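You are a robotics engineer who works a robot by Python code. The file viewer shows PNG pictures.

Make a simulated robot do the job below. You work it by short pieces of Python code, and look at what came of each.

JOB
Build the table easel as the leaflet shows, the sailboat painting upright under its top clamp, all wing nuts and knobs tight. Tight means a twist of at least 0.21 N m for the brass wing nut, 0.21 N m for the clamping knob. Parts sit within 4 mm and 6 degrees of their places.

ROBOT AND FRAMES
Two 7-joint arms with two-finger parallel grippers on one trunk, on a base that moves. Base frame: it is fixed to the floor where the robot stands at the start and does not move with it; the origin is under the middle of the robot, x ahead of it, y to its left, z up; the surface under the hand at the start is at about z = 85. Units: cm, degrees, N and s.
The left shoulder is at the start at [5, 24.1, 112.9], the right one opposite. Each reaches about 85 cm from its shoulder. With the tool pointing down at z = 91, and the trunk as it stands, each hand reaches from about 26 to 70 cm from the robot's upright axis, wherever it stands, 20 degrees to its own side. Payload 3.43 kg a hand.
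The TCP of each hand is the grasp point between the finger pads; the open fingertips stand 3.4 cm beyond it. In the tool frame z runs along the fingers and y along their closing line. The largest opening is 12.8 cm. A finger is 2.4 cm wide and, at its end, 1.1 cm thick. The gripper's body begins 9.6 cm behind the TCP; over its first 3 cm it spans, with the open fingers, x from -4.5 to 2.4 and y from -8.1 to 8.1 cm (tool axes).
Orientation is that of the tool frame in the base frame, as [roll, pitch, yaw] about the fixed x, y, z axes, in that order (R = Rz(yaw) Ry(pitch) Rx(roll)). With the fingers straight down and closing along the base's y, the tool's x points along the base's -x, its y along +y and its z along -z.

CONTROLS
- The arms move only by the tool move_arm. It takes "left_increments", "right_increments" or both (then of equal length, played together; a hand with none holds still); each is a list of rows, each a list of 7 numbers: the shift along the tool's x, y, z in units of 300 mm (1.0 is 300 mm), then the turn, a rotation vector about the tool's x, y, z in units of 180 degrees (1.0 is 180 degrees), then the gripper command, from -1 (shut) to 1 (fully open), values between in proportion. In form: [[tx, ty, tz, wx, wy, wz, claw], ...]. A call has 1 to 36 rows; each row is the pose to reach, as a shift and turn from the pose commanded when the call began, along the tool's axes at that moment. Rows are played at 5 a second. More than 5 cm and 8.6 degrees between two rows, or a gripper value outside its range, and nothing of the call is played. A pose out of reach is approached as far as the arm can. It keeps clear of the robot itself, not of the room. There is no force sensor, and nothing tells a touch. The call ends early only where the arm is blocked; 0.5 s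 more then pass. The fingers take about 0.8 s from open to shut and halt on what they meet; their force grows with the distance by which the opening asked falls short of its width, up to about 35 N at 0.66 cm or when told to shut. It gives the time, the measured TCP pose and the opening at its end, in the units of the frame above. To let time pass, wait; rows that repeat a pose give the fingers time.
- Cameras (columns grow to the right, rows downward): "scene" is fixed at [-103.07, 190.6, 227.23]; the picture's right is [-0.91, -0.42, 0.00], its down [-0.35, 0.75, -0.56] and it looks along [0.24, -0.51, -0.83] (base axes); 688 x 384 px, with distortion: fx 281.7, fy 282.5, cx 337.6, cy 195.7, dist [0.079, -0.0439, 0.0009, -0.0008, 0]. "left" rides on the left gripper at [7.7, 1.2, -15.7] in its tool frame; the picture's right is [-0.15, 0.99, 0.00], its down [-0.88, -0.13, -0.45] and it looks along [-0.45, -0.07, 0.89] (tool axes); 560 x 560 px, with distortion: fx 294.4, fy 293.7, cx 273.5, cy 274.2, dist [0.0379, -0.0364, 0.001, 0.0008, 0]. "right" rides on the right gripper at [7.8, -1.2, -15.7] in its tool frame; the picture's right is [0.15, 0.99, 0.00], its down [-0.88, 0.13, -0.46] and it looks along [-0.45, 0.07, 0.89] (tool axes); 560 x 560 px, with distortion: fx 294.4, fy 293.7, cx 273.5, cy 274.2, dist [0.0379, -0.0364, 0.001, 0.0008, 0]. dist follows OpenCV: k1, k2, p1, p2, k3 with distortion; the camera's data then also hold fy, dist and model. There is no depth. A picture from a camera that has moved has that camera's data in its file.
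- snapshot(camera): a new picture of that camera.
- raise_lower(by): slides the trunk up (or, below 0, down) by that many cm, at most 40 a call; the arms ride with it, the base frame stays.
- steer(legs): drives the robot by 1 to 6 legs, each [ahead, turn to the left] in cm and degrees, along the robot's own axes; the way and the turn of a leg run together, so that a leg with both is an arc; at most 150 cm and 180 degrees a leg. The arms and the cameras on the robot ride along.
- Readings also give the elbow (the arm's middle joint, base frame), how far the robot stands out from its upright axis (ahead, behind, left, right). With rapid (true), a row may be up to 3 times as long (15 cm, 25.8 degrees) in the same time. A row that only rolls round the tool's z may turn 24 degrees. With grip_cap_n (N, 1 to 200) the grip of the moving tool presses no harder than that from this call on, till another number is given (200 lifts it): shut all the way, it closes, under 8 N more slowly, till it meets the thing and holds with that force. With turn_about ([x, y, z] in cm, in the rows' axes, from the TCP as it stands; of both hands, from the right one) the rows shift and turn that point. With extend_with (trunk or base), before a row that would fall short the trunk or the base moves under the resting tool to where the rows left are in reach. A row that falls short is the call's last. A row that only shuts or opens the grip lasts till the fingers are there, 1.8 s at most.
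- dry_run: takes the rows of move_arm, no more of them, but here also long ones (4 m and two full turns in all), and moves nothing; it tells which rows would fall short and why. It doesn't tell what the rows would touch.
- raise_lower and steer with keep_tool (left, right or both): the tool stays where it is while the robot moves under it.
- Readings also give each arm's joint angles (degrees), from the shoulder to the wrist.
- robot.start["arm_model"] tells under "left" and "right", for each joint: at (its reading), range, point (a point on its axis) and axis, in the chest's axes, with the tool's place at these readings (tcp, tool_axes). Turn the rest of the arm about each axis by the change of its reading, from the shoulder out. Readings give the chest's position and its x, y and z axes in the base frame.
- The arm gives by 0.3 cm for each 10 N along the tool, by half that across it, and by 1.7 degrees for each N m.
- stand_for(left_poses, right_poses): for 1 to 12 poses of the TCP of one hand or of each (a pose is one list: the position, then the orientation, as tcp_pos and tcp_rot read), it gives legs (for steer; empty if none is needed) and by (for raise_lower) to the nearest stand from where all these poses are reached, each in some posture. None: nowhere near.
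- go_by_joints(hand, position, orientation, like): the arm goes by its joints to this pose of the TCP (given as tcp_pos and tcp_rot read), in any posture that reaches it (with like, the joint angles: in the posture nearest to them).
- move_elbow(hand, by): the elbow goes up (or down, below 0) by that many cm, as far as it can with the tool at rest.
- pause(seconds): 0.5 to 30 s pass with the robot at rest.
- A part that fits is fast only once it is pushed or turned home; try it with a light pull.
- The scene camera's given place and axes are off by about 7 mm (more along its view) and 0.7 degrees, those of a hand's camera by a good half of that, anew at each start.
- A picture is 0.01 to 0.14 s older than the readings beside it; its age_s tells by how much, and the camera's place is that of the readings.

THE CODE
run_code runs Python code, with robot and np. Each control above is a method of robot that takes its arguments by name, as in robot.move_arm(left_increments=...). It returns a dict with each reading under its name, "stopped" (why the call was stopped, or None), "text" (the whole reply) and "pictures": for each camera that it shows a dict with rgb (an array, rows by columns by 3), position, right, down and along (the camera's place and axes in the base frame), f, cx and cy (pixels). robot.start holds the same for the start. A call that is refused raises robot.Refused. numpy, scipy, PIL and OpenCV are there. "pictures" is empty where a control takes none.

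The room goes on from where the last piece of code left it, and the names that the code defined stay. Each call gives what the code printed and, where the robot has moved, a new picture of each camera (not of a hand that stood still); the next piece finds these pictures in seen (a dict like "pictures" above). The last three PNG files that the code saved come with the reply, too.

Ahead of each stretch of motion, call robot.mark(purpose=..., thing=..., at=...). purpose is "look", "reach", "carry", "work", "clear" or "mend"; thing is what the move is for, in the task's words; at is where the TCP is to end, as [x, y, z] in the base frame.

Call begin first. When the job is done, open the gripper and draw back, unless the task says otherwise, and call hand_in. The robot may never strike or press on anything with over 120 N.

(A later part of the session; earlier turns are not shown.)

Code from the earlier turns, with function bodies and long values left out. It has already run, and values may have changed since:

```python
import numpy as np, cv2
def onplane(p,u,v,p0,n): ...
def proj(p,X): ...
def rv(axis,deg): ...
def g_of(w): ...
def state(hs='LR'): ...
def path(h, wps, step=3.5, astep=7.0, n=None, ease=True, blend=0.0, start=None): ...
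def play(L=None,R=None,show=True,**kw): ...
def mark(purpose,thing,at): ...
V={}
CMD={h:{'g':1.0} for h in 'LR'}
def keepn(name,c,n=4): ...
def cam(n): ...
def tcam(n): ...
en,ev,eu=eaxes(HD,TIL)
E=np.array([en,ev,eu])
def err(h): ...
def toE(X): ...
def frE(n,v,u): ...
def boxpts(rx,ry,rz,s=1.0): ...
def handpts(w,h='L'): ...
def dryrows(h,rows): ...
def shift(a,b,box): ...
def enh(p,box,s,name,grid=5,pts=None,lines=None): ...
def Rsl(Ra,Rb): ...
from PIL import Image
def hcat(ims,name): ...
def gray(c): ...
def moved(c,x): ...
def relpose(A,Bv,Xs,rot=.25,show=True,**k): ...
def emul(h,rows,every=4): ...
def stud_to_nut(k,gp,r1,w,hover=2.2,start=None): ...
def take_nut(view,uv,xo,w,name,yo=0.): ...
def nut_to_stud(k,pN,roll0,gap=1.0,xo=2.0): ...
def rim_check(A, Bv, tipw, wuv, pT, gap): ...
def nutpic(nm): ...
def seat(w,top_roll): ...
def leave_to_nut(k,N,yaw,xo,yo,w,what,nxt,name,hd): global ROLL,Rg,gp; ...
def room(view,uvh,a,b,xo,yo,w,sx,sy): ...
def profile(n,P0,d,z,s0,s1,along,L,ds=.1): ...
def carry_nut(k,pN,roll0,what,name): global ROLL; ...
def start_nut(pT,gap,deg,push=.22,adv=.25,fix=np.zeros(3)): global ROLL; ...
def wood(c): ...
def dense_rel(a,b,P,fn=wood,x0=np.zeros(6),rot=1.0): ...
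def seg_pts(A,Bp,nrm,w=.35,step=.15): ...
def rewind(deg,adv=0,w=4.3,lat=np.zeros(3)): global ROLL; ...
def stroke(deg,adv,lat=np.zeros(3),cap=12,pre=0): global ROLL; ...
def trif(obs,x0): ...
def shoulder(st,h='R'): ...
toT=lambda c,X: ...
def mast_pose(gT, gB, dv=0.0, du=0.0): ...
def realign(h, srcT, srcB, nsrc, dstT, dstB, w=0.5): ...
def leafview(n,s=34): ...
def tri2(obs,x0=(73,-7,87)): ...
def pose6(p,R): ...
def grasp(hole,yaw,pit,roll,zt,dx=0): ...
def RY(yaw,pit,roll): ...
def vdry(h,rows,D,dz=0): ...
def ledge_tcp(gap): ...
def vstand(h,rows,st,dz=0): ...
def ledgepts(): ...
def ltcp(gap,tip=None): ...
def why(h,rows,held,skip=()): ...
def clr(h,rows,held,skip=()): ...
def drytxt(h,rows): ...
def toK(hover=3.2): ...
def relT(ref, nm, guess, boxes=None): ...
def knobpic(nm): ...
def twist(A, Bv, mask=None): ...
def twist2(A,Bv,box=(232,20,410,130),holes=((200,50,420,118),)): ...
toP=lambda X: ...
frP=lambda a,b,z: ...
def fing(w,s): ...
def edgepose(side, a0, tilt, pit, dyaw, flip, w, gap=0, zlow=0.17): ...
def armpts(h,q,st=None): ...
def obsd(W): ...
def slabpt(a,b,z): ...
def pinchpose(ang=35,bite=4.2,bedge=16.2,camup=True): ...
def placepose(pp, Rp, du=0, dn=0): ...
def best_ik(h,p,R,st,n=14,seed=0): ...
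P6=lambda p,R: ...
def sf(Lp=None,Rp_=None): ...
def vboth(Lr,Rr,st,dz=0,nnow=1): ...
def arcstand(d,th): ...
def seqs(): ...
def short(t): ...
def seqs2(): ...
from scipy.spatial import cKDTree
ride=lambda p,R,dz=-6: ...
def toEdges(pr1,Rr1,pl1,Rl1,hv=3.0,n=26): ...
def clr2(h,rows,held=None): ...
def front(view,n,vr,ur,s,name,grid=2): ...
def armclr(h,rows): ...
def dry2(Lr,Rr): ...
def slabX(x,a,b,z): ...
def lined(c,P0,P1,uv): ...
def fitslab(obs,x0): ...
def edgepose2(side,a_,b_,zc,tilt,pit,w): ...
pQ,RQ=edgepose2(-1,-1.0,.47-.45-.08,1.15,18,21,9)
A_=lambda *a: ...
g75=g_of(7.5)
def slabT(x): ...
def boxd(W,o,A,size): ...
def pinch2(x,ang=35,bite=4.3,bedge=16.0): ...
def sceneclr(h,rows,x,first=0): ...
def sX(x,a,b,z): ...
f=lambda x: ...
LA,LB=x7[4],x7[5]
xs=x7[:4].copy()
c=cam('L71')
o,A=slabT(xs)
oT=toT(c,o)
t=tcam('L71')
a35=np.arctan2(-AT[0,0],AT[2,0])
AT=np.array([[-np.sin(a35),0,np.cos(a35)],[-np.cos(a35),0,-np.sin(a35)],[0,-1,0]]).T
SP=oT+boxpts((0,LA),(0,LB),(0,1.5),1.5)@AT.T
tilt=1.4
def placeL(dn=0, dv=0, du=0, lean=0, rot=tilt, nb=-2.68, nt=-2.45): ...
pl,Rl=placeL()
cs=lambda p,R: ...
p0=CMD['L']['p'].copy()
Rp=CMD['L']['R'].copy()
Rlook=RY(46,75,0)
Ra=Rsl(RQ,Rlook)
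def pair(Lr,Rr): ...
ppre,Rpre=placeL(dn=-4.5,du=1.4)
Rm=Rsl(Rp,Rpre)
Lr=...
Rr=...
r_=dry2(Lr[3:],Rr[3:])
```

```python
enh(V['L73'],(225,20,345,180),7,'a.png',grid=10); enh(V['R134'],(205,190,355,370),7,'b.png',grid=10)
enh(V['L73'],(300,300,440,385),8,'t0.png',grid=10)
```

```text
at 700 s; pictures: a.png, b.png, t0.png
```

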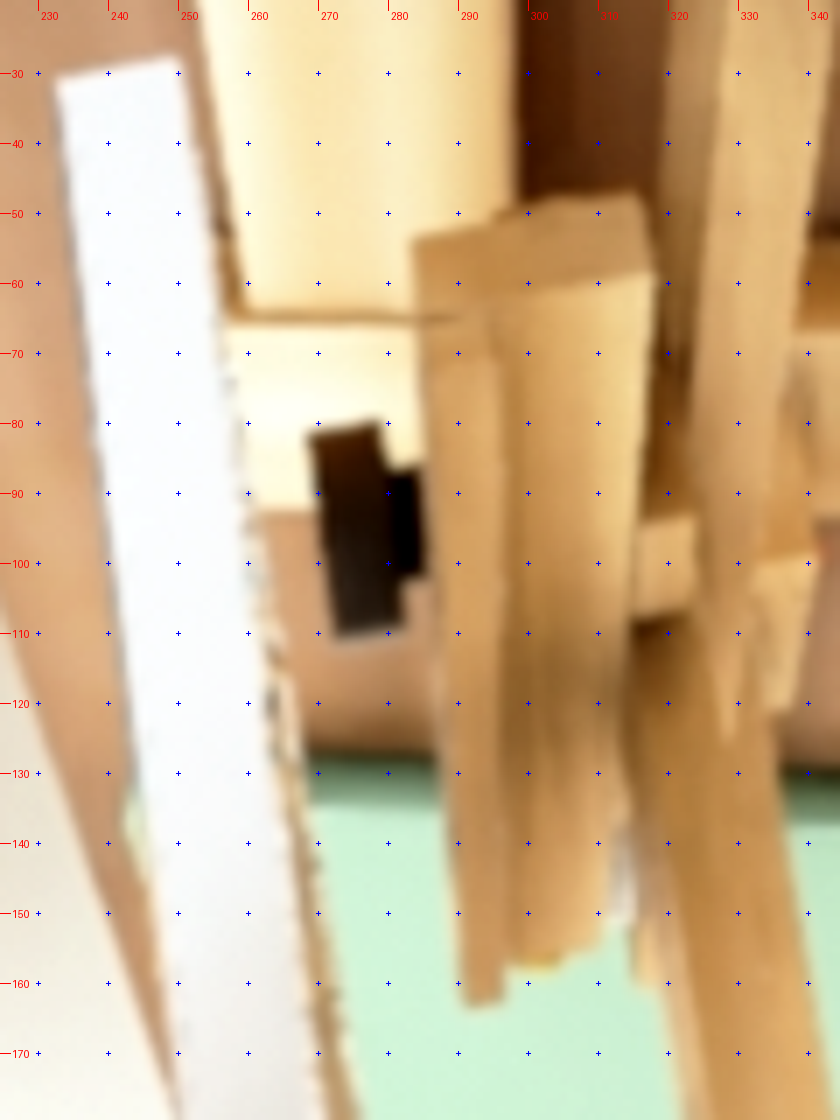

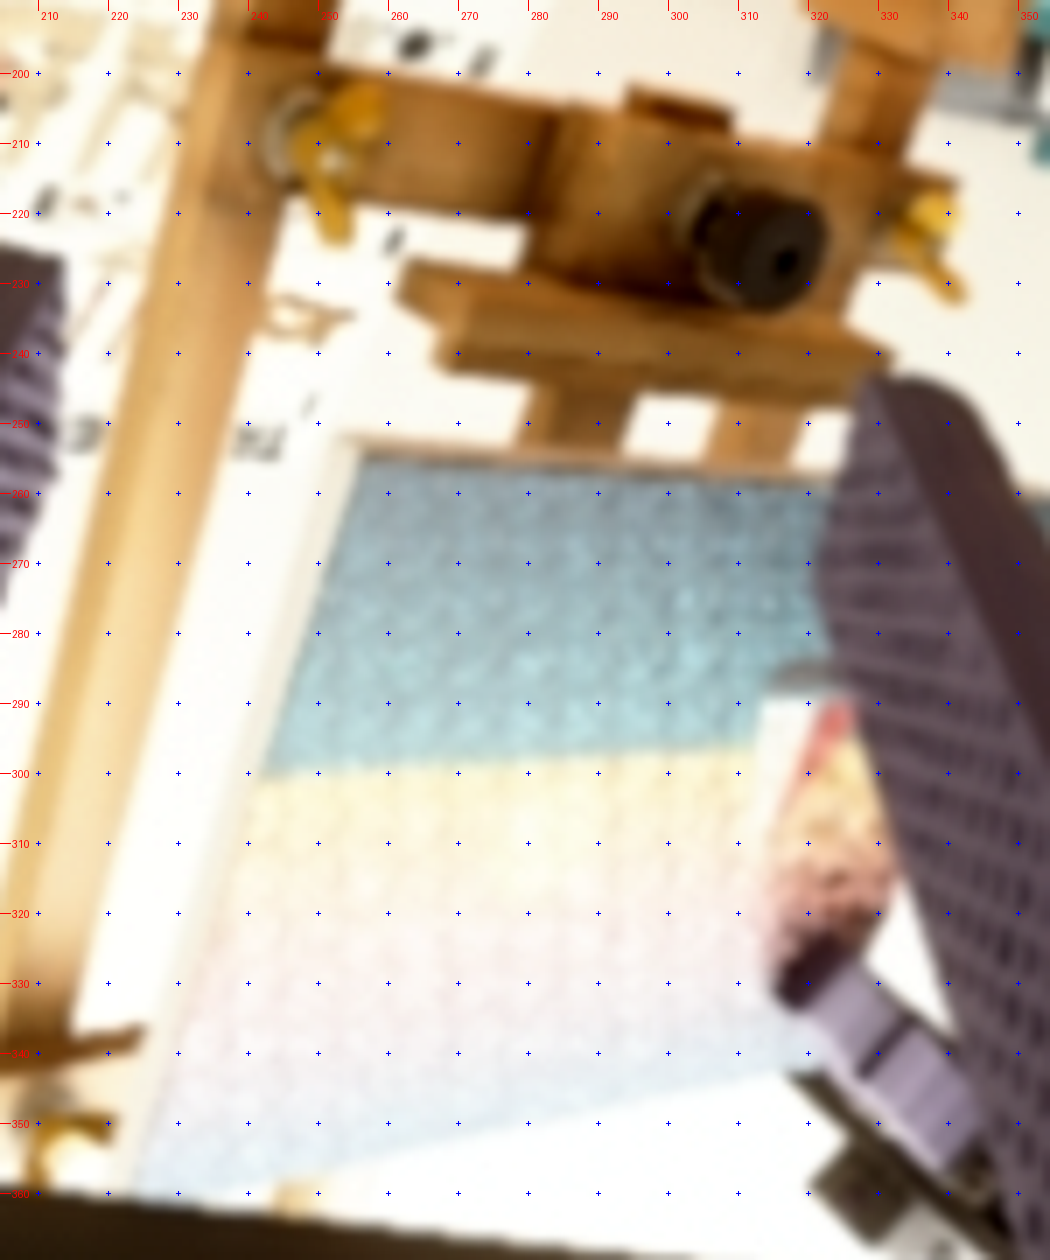

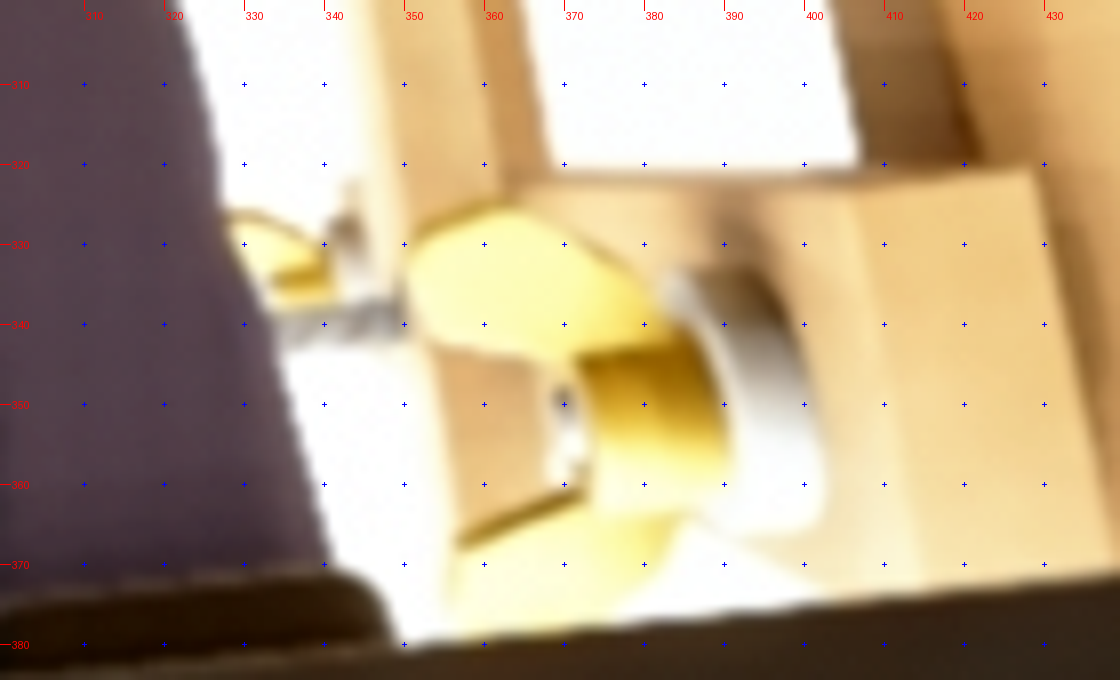

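```python
cl,cr=cam('L73'),cam('R134')
onv=lambda c,uv,v:toE(onplane(c,*uv,frE(0,v,0),ev)); onn=lambda c,uv,n:toE(onplane(c,*uv,frE(n,0,0),en))
for nm,uv,v in [('front-bottom',(283.5,54),7.1),('back-bottom',(315.5,47),7.1),('back-top',(318,58.5),7.1),('lip front',(284.5,72),7.1),('lip back',(296,70.5),7.1),('R lip front',(290.5,163.5),-6.9),('R lip back',(296.7,162.5),-6.9),('R back-top',(310.5,155),-6.9),('mast low R edge',(316,133),-1.3),('mast L edge',(322,109),1.5),('mast high R',(343.5,300),-1.3),('mast high L',(348,305),1.5),('wing',(363,324.5),9.5),('bar front',(407,322),11.4),('bar back',(428.5,320.5),11.4),('slab BL front',(232.5,30.7),11.47),('slab BL back',(250,27.5),11.47),('slab TL',(275,318),11.04)]:
    print(nm,onv(cl,uv,v))
print('slab by model',cs(cl['tp'],cl['tR']))
for nm,uv,n in [('knob',(316.5,226.7),-6.77),('nutRL',(251.7,212.7),-3.5),('nutRU',(215,354.5),-3.3),('lipR',(266.5,242),-5.5),('shelfRb',(269.5,233.5),-5.5),('shelfLb',(332.5,240),-5.5),('slab BR',(256,254.7),-8.55),('slab bottom',(320,258.5),-8.55),('slab R edge',(242,301),-8.5),('slab L edge',(333,314),-8.4),('slab top',(280,350),-8.3)]:
    print(nm,onn(cr,uv,n))
```

```text
front-bottom [-5.3   7.1   6.87]
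back-bottom [-2.82  7.1   6.76]
back-top [-2.77  7.1   7.81]
lip front [-5.4   7.1   8.46]
lip back [-4.53  7.1   8.51]
R lip front [-5.42 -6.9   8.04]
R lip back [-4.66 -6.9   8.04]
R back-top [-2.87 -6.9   7.34]
mast low R edge [-2.58 -1.3   8.29]
mast L edge [-2.09  1.5   7.81]
mast high R [-2.3  -1.3  25.78]
mast high L [-2.4   1.5  26.38]
wing [-2.99  9.5  27.85]
bar front [-1.21 11.4  27.89]
bar back [-0.19 11.4  27.92]
slab BL front [-8.48 11.47  9.  ]
slab BL back [-7.37 11.47  9.01]
slab TL [-7.83 11.04 26.97]
slab by model [[ -7.14  11.65   9.11]
 [ -7.21 -11.05   8.42]
 [ -6.97  11.12  26.84]
 [ -7.05 -11.58  26.16]
 [ -8.64  11.65   9.12]]
knob [-6.77  0.06  4.33]
nutRL [-3.5  -9.87  4.35]
nutRU [-3.3  -9.78 28.91]
lipR [-5.5  -7.56  7.74]
shelfRb [-5.5  -7.46  6.45]
shelfLb [-5.5   6.51  6.6 ]
slab BR [ -8.55 -11.24   8.48]
slab bottom [-8.55  1.23  8.8 ]
slab R edge [ -8.5  -11.4   15.36]
slab L edge [-8.4  10.75 20.26]
slab top [-8.3  -0.29 26.31]
at 700 s; pictures: none, as the robot has not moved
```

```python
kw=dict(nb=-2.6,nt=-2.35,rot=-.15,dv=-.23)
ph1,Rh1=placeL(dn=-2.8,du=1.6,**kw); ph2,Rh2=placeL(dn=-.28,du=1.55,**kw)
rows=path('L',[(ph1,Rh1,-1),(ph2,Rh2,-1)],n=6); why('L',rows,None); print(cs(ph2,Rh2))
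if dryrows('L',rows):
    play(L=rows,show=False); state('L')
    keepn('L74','left',4); keepn('R135','right',5); V['L74']['loaded']=True
    enh(V['L74'],(215,20,335,180),6,'t0.png',grid=10); enh(V['R135'],(195,190,345,370),5,'t1.png',grid=10); hcat(['t0.png','t1.png'],'a.png')
    enh(V['L74'],(230,220,360,385),6,'b.png',grid=10)
    print(cs(cam('L74')['tp'],cam('L74')['tR'])); print('easel',shift(V['R134'],V['R135'],(235,125,360,235)))
```

```text
upL (np.float64(0.1), 5, 'hand', array([-1.2,  3.1,  0. ]))
   cbu (np.float64(1.4), 5, 'hand', array([-1.2,  3.1, -2.1]))
   nLU (np.float64(1.7), 1, 'hand', array([-1.2,  3.1, -1.1]))
   stuL (np.float64(3.1), 2, 'hand', array([-1.2,  3.1, -1.1]))
   mast (np.float64(5.8), 3, 'hand', array([-1.2,  1.7,  3.4]))
[[ -2.88  11.24   9.02]
 [ -2.88 -11.46   9.08]
 [ -2.63  11.29  26.76]
 [ -2.63 -11.42  26.82]
 [ -4.38  11.24   9.04]]
L pos [ 48.81  38.44 117.03] rot [-158.3   53.4  116.8] w 1.08 | meas-cmd [-0.05  0.01 -0.03] [ 0.12 -0.04  0.16] 
   q [102.1, 46.3, -69.4, 51.2, 132.1, -95.5, -44.5] elbow [22.07, 61.77, 116.5]
t 701.5 stopped None base [-11.6, 21.65, -9.1] chest [-11.69, 21.64, 111.01]
means [175.9, 161.3, 167.9, 166.1]
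means [169.3, 164.7, 164.8, 158.0, 156.0]
[[ -2.95  11.31   9.02]
 [ -2.88 -11.39   9.04]
 [ -2.72  11.32  26.76]
 [ -2.65 -11.38  26.77]
 [ -4.45  11.31   9.04]]
easel (array([-0.41,  0.26], dtype=float32), 0.952)
at 702 s; pictures: scene, left, t1.png, a.png, b.png
```

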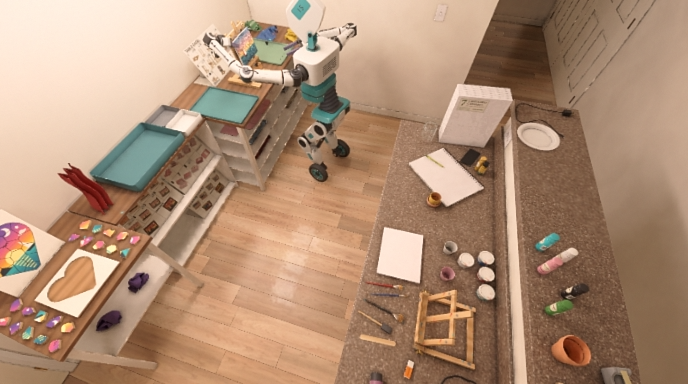

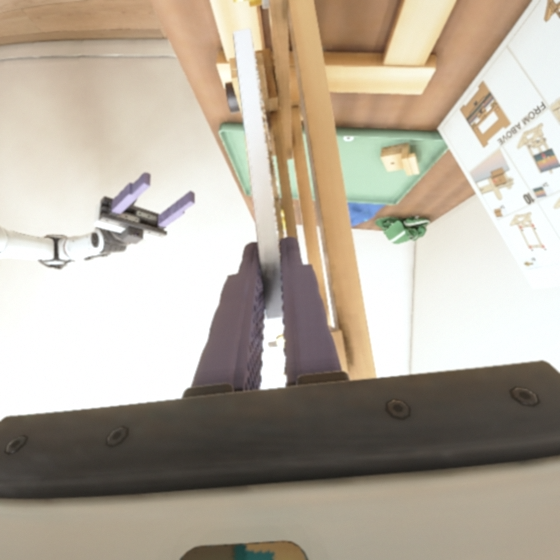

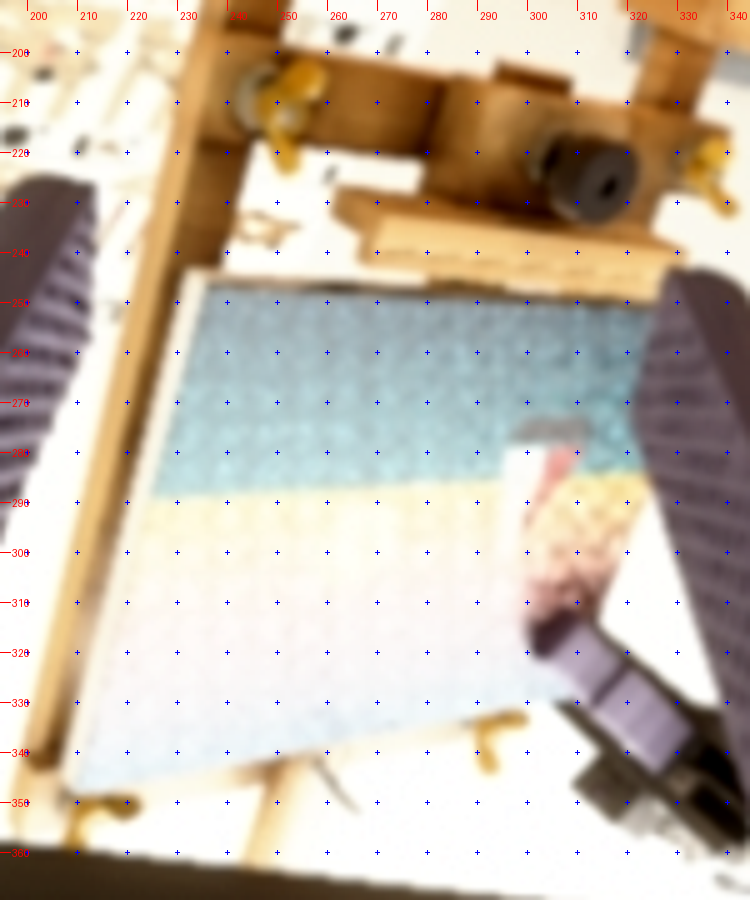

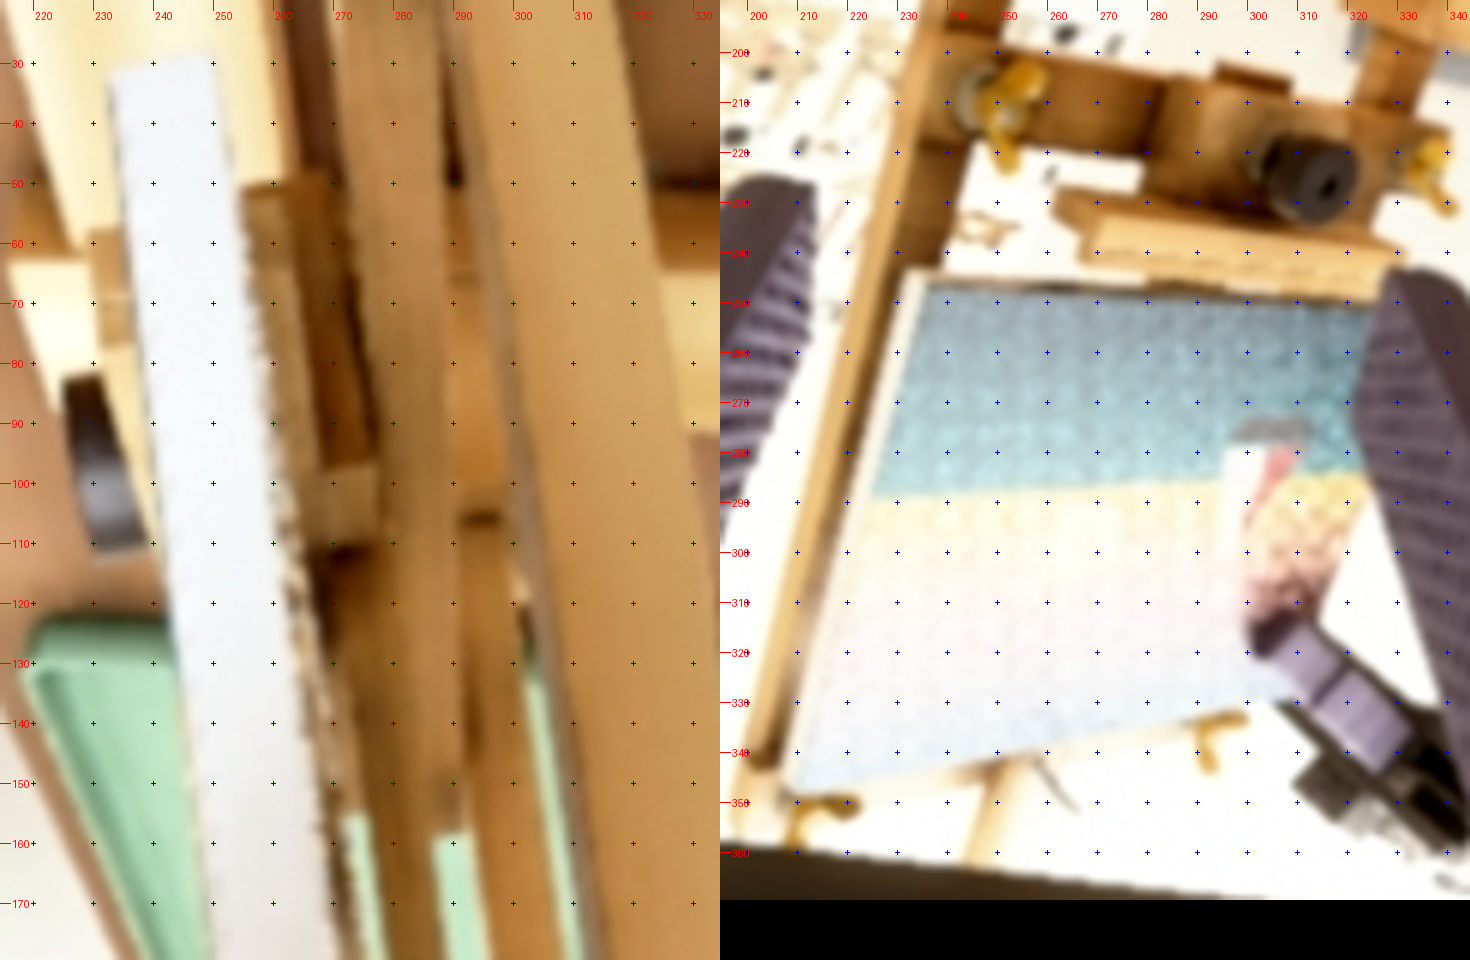

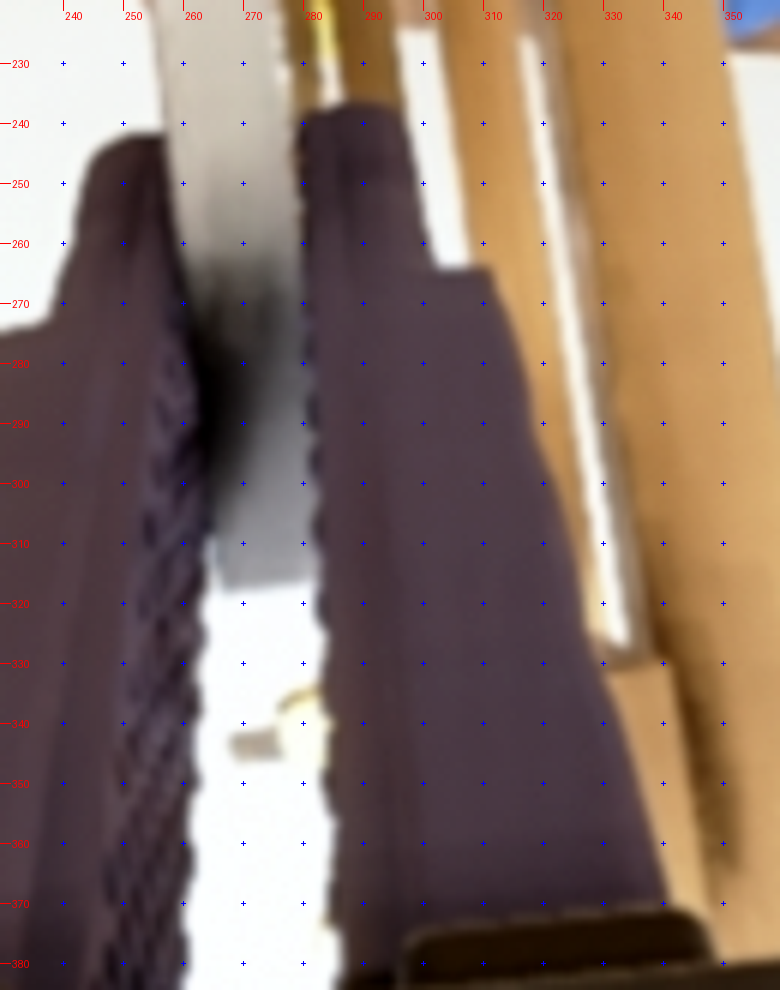

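```python
cl,cr=cam('L74'),cam('R135')
for nm,uv,v in [('front-bottom',(229,58),7.1),('lip front',(231.3,77),7.1),('back-bottom',(261.5,50),7.1),('back-top',(263.5,63),7.1),('mast L edge at shelf',(267.5,111),1.5),('slab BL front',(232.5,31),11.3),('slab BL back',(250,28),11.3),('upright front',(331,300),10.6),('bar back',(341,329),11.4),('stud tip',(267.7,343.7),0)]:
    print(nm,onv(cl,uv,v))
for nm,uv,n in [('knob',(316,226.8),-6.7),('nutRL',(251.3,212.9),-3.4),('lipR',(266.3,242),-5.35),('slab BR',(236,246.6),-4.2),('slab bottom',(320,251.3),-4.2),('slab R edge',(224.5,289),-4.15),('slab TR',(208,349),-4),('slab L edge',(324.5,285),-4.15),('slab L edge',(315,310),-4.1),('stud tip',(266,352),-5.35)]:
    print(nm,onn(cr,uv,n))
```

```text
front-bottom [-5.28  7.1   6.84]
lip front [-5.25  7.1   8.48]
back-bottom [-2.73  7.1   6.63]
back-top [-2.69  7.1   7.77]
mast L edge at shelf [-2.96  1.5   7.58]
slab BL front [-4.27 11.3   9.14]
slab BL back [-3.17 11.3   9.15]
upright front [-0.42 10.6  26.25]
bar back [-0.2  11.4  27.82]
stud tip [-5.42 -0.   29.26]
knob [-6.7  -0.    4.33]
nutRL [-3.4  -9.89  4.36]
lipR [-5.35 -7.5   7.75]
slab BR [ -4.2  -11.56   9.12]
slab bottom [-4.2   5.94  9.22]
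slab R edge [ -4.15 -11.69  15.82]
slab TR [ -4.   -11.88  26.72]
slab L edge [-4.15 10.79 16.22]
slab L edge [-4.1  10.85 21.99]
stud tip [-5.35 -0.35 28.97]
at 702 s; pictures: none, as the robot has not moved
```

```python
p0=CMD['L']['p'].copy(); R0=CMD['L']['R'].copy()
rows=[(p0+en*a-eu*b,R0,-1) for a,b in [(.2,0),(.37,.15),(.38,.5),(.38,.9),(.38,1.2),(.38,1.42),(.38,1.6)]]
play(L=rows,show=False); state('L'); print(err('L'))
keepn('L75','left',4); keepn('R136','right',5); V['L75']['loaded']=True
enh(V['L75'],(215,20,335,180),6,'t0.png',grid=10); enh(V['R136'],(195,190,345,370),5,'t1.png',grid=10); hcat(['t0.png','t1.png'],'a.png')
print(cs(cam('L75')['tp'],cam('L75')['tR'])); print('easel',shift(V['R135'],V['R136'],(235,125,360,205)))
```

```text
L pos [ 48.87  38.57 115.7 ] rot [-158.3   53.6  116.8] w 1.08 | meas-cmd [-0.03  0.13  0.28] [-0.05 -0.13  0.16] 
   q [99.8, 47.6, -68.8, 53.6, 132.2, -94.0, -45.2] elbow [21.78, 62.81, 115.37]
t 703.3 stopped None base [-11.6, 21.65, -9.1] chest [-11.73, 21.65, 111.02]
(array([-0.07,  0.13,  0.27]), array([-0.11, -0.12,  0.15]))
means [143.6, 173.2, 172.3, 171.2]
means [170.5, 171.3, 154.2, 150.1, 172.4]
[[ -2.55  11.34   7.66]
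 [ -2.51 -11.37   7.77]
 [ -2.35  11.43  25.4 ]
 [ -2.31 -11.28  25.51]
 [ -4.05  11.34   7.68]]
easel (array([-0.01, -0.05], dtype=float32), 0.999)
at 703 s; pictures: scene, left, t0.png, t1.png, a.png
```

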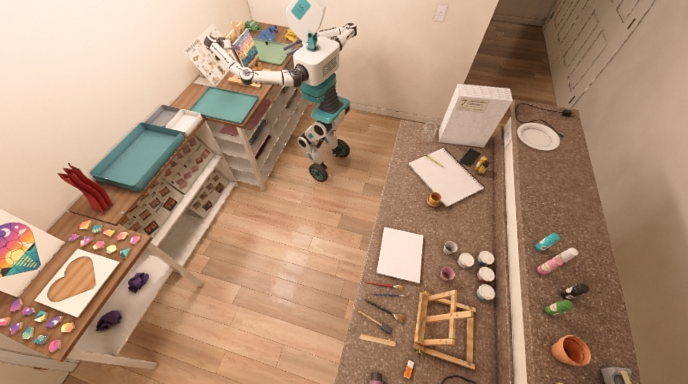

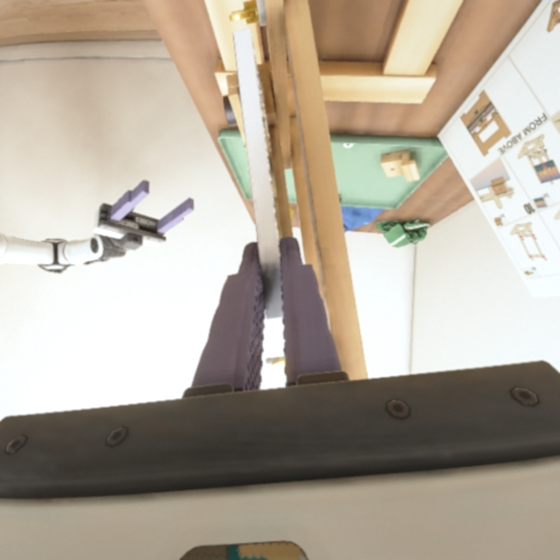

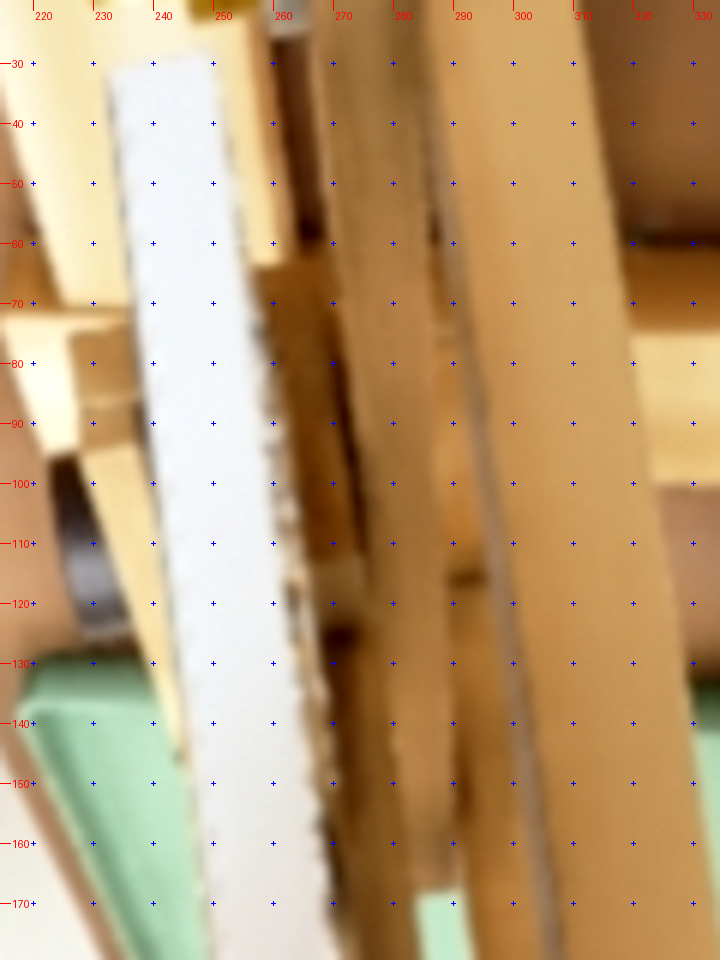

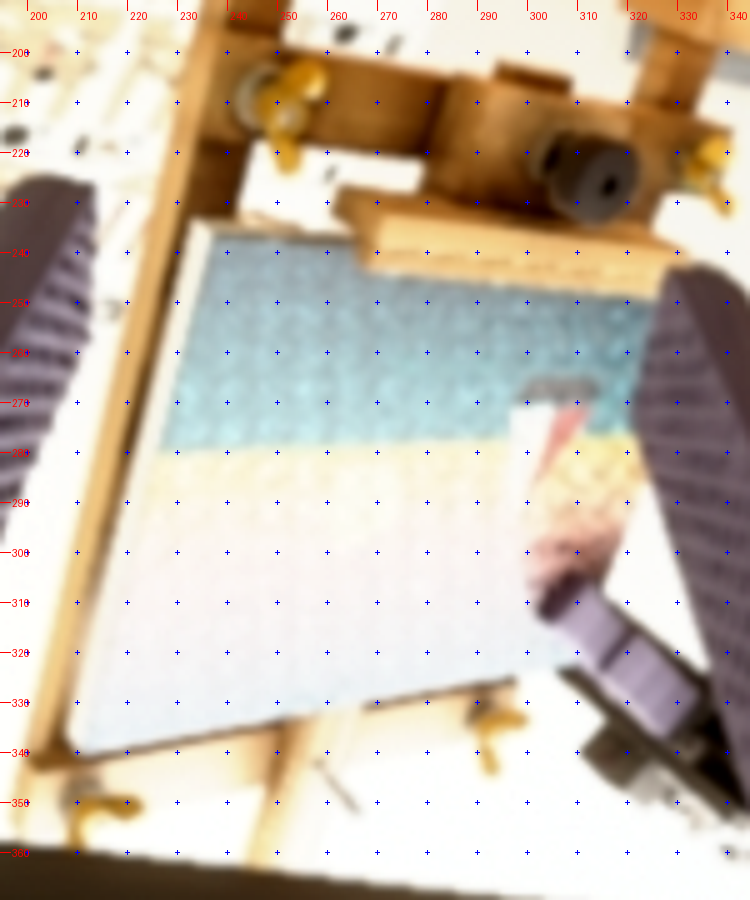

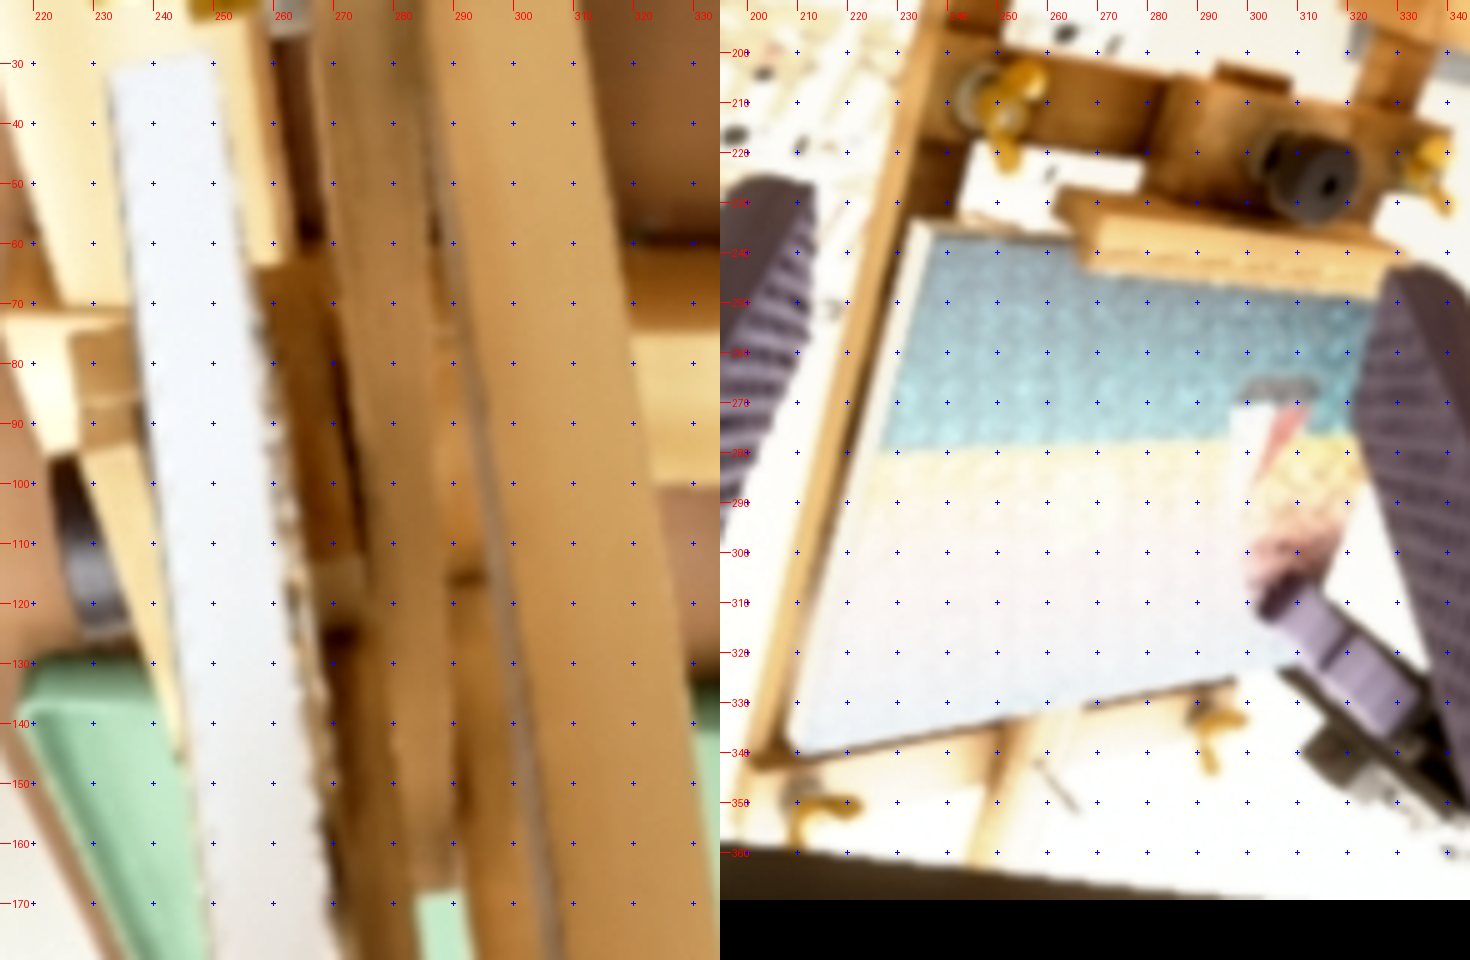

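```python
print('ledge R end',shift(V['R135'],V['R136'],(258,222,285,234)),shift(V['R135'],V['R136'],(268,228,290,241)),'L end',shift(V['R135'],V['R136'],(312,232,334,243)),'knob',shift(V['R135'],V['R136'],(298,212,326,236)))
enh(V['R135'],(255,218,340,255),16,'t0.png'); enh(V['R136'],(255,218,340,255),16,'t1.png')
im=Image.new('RGB',(1360,1184)); im.paste(Image.open('t0.png'),(0,0)); im.paste(Image.open('t1.png'),(0,592)); im.save('a.png')
cl,cr=cam('L75'),cam('R136')
for nm,uv,v in [('front-bottom',(225.7,75),7.1),('lip front',(227.7,95),7.1),('lip back',(237.3,93),7.1),('R lip front',(243.5,146),-6.9)]: print(nm,onv(cl,uv,v))
```

```text
ledge R end (array([ 0.01, -0.08], dtype=float32), 0.991) (array([ 0.7 , -0.48], dtype=float32), 0.963) L end (array([ 0.1 , -0.52], dtype=float32), 0.944) knob (array([ 0.17, -0.21], dtype=float32), 0.947)
front-bottom [-5.27  7.1   6.86]
lip front [-5.27  7.1   8.55]
lip back [-4.53  7.1   8.52]
R lip front [-6.29 -6.9   4.22]
at 703 s; pictures: t0.png, t1.png, a.png
```

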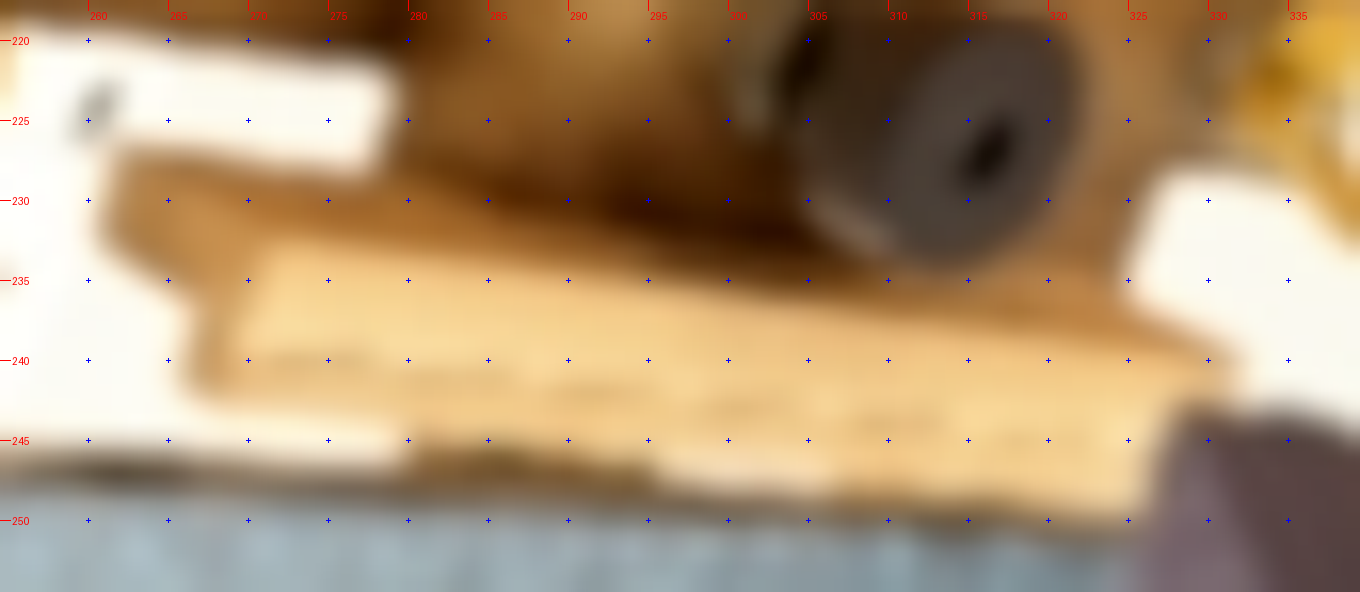

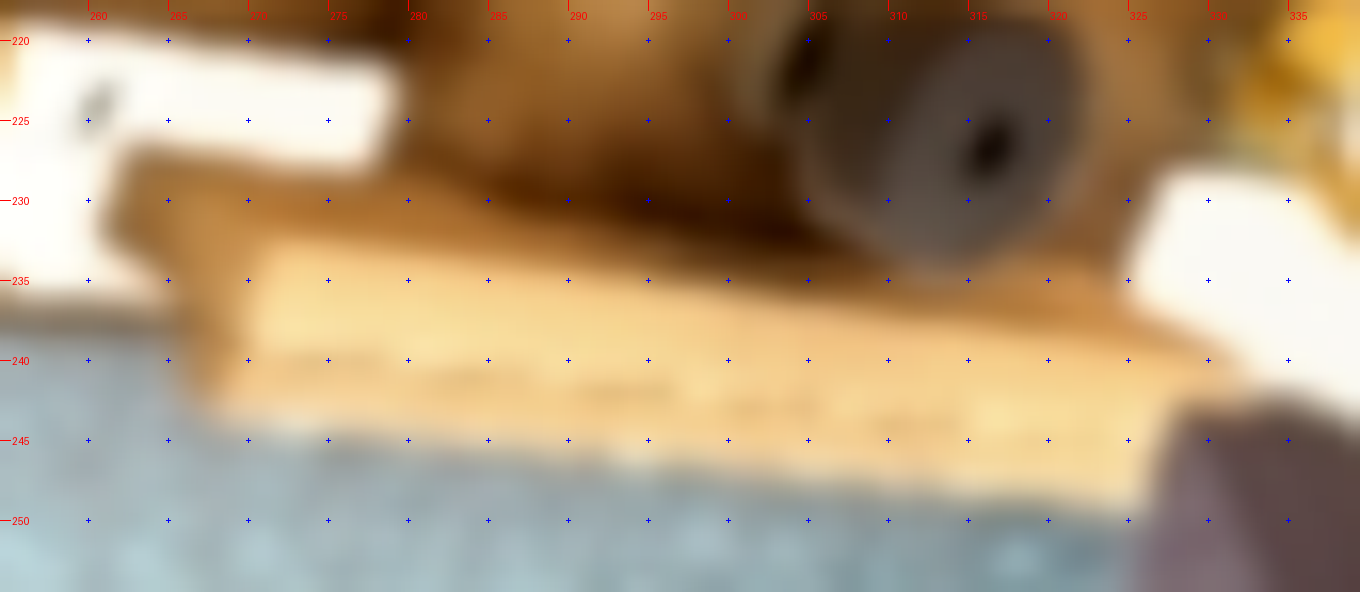

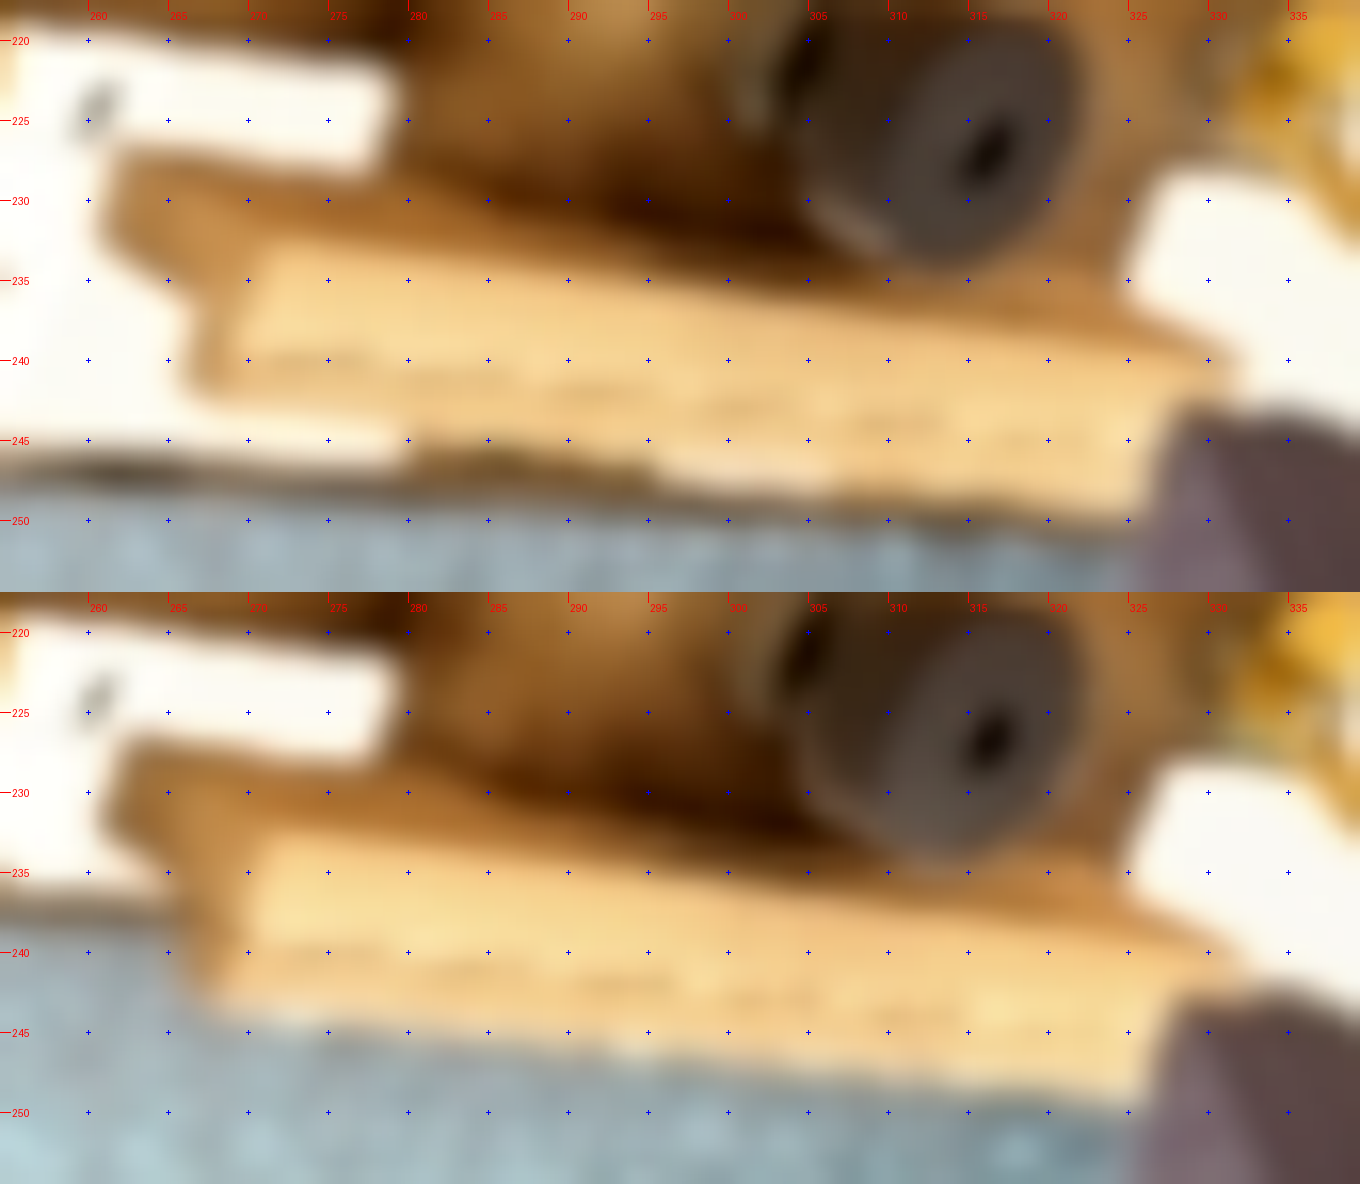

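```python
kw=dict(nb=-2.6,nt=-2.35,dn=.1)
w1=placeL(du=.42,rot=.3,dv=-.2,**kw); w2=placeL(du=.33,rot=1.0,dv=-.1,**kw); w3=placeL(du=.2,rot=1.55,dv=-.07,**kw); w4=placeL(du=.03,rot=1.55,dv=-.07,**kw)
print([ (E@(w[0]-CMD['L']['p'])).round(2) for w in (w1,w2,w3,w4)])
play(L=[(w[0],w[1],-1) for w in (w1,w2,w3,w4)],show=False); print(err('L'))
keepn('L76','left',4); keepn('R137','right',6); V['L76']['loaded']=True
print(cs(cam('L76')['tp'],cam('L76')['tR']))
front('R137',-4.0,(-14,14),(2,32),40,'a.png',2)
```

```text
[array([ 0.  , -0.09,  0.56]), array([ 0.  , -0.19,  0.6 ]), array([ 0.  , -0.31,  0.57]), array([ 0.  , -0.31,  0.4 ])]
(array([-0.03,  0.14, -0.11]), array([-0.03,  0.1 ,  0.01]))
means [170.6, 169.4, 170.5, 169.2]
means [160.6, 155.1, 155.9, 161.8, 156.4, 169.8]
[[ -2.65  11.59   7.79]
 [ -2.61 -11.11   7.17]
 [ -2.37  11.1   25.52]
 [ -2.33 -11.6   24.9 ]
 [ -4.15  11.58   7.81]]
at 705 s; pictures: scene, a.png
```

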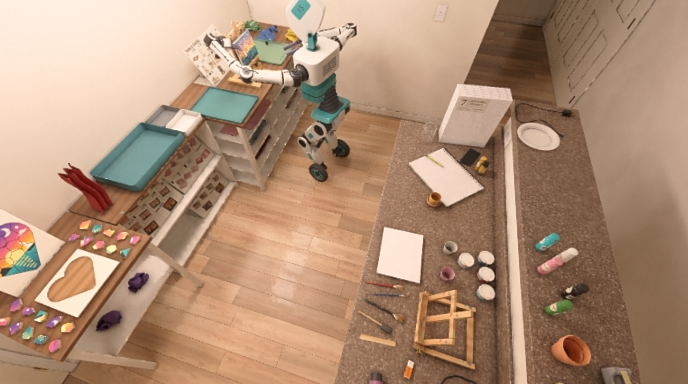

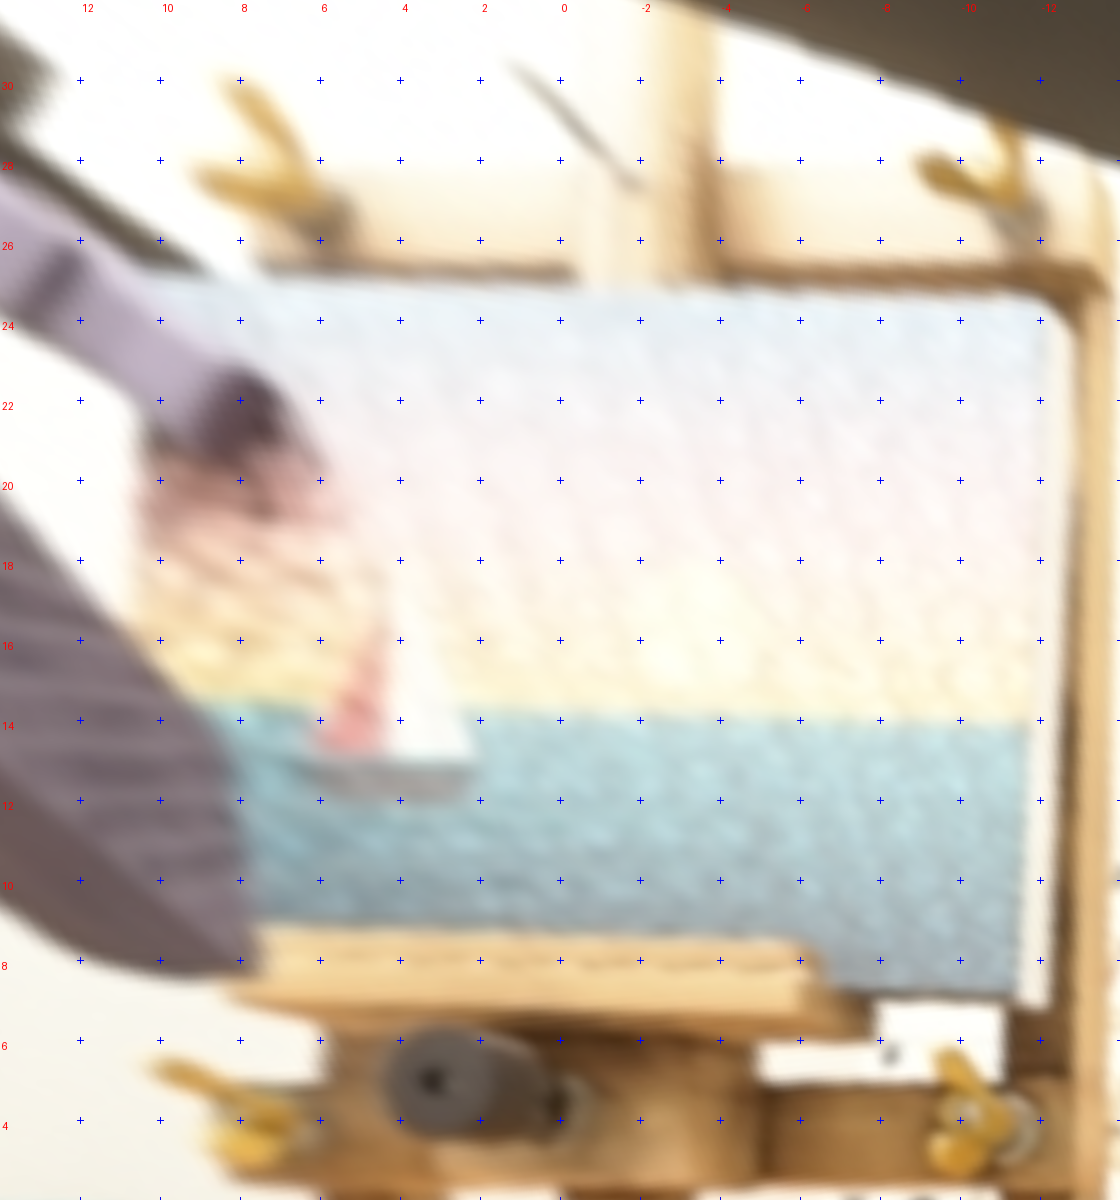

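```python
p0=CMD['L']['p'].copy(); R0=CMD['L']['R'].copy(); p1=p0-ev*.13-eu*.06; p2=p1-en*.14; g21=g_of(2.1)
play(L=[(p0-ev*.13,R0,-1),(p1,R0,-1),(p1,R0,g_of(1.6)),(p2,R0,g21),(p2,R0,g21)],show=False); state('L')
keepn('L77','left',3); keepn('R138','right',4)
print('painting',shift(V['R137'],V['R138'],(215,240,290,335)),'easel',shift(V['R137'],V['R138'],(235,125,360,205)))
enh(V['L77'],(230,220,360,385),6,'b.png',grid=10)
```

```text
L pos [ 48.8   38.04 115.75] rot [-158.8   51.8  115.7] w 2.12 | meas-cmd [-0.1   0.05 -0.03] [ 0.05  0.14 -0.18] 
   q [101.0, 45.7, -69.2, 51.6, 130.7, -95.8, -44.8] elbow [22.52, 61.64, 116.04]
t 706.0 stopped None base [-11.6, 21.64, -9.1] chest [-11.7, 21.65, 111.01]
means [172.1, 181.4, 164.0]
means [167.1, 138.9, 161.5, 157.4]
painting (array([-0.39,  0.95], dtype=float32), 0.886) easel (array([-0.06,  0.06], dtype=float32), 0.999)
at 706 s; pictures: scene, left, b.png
```

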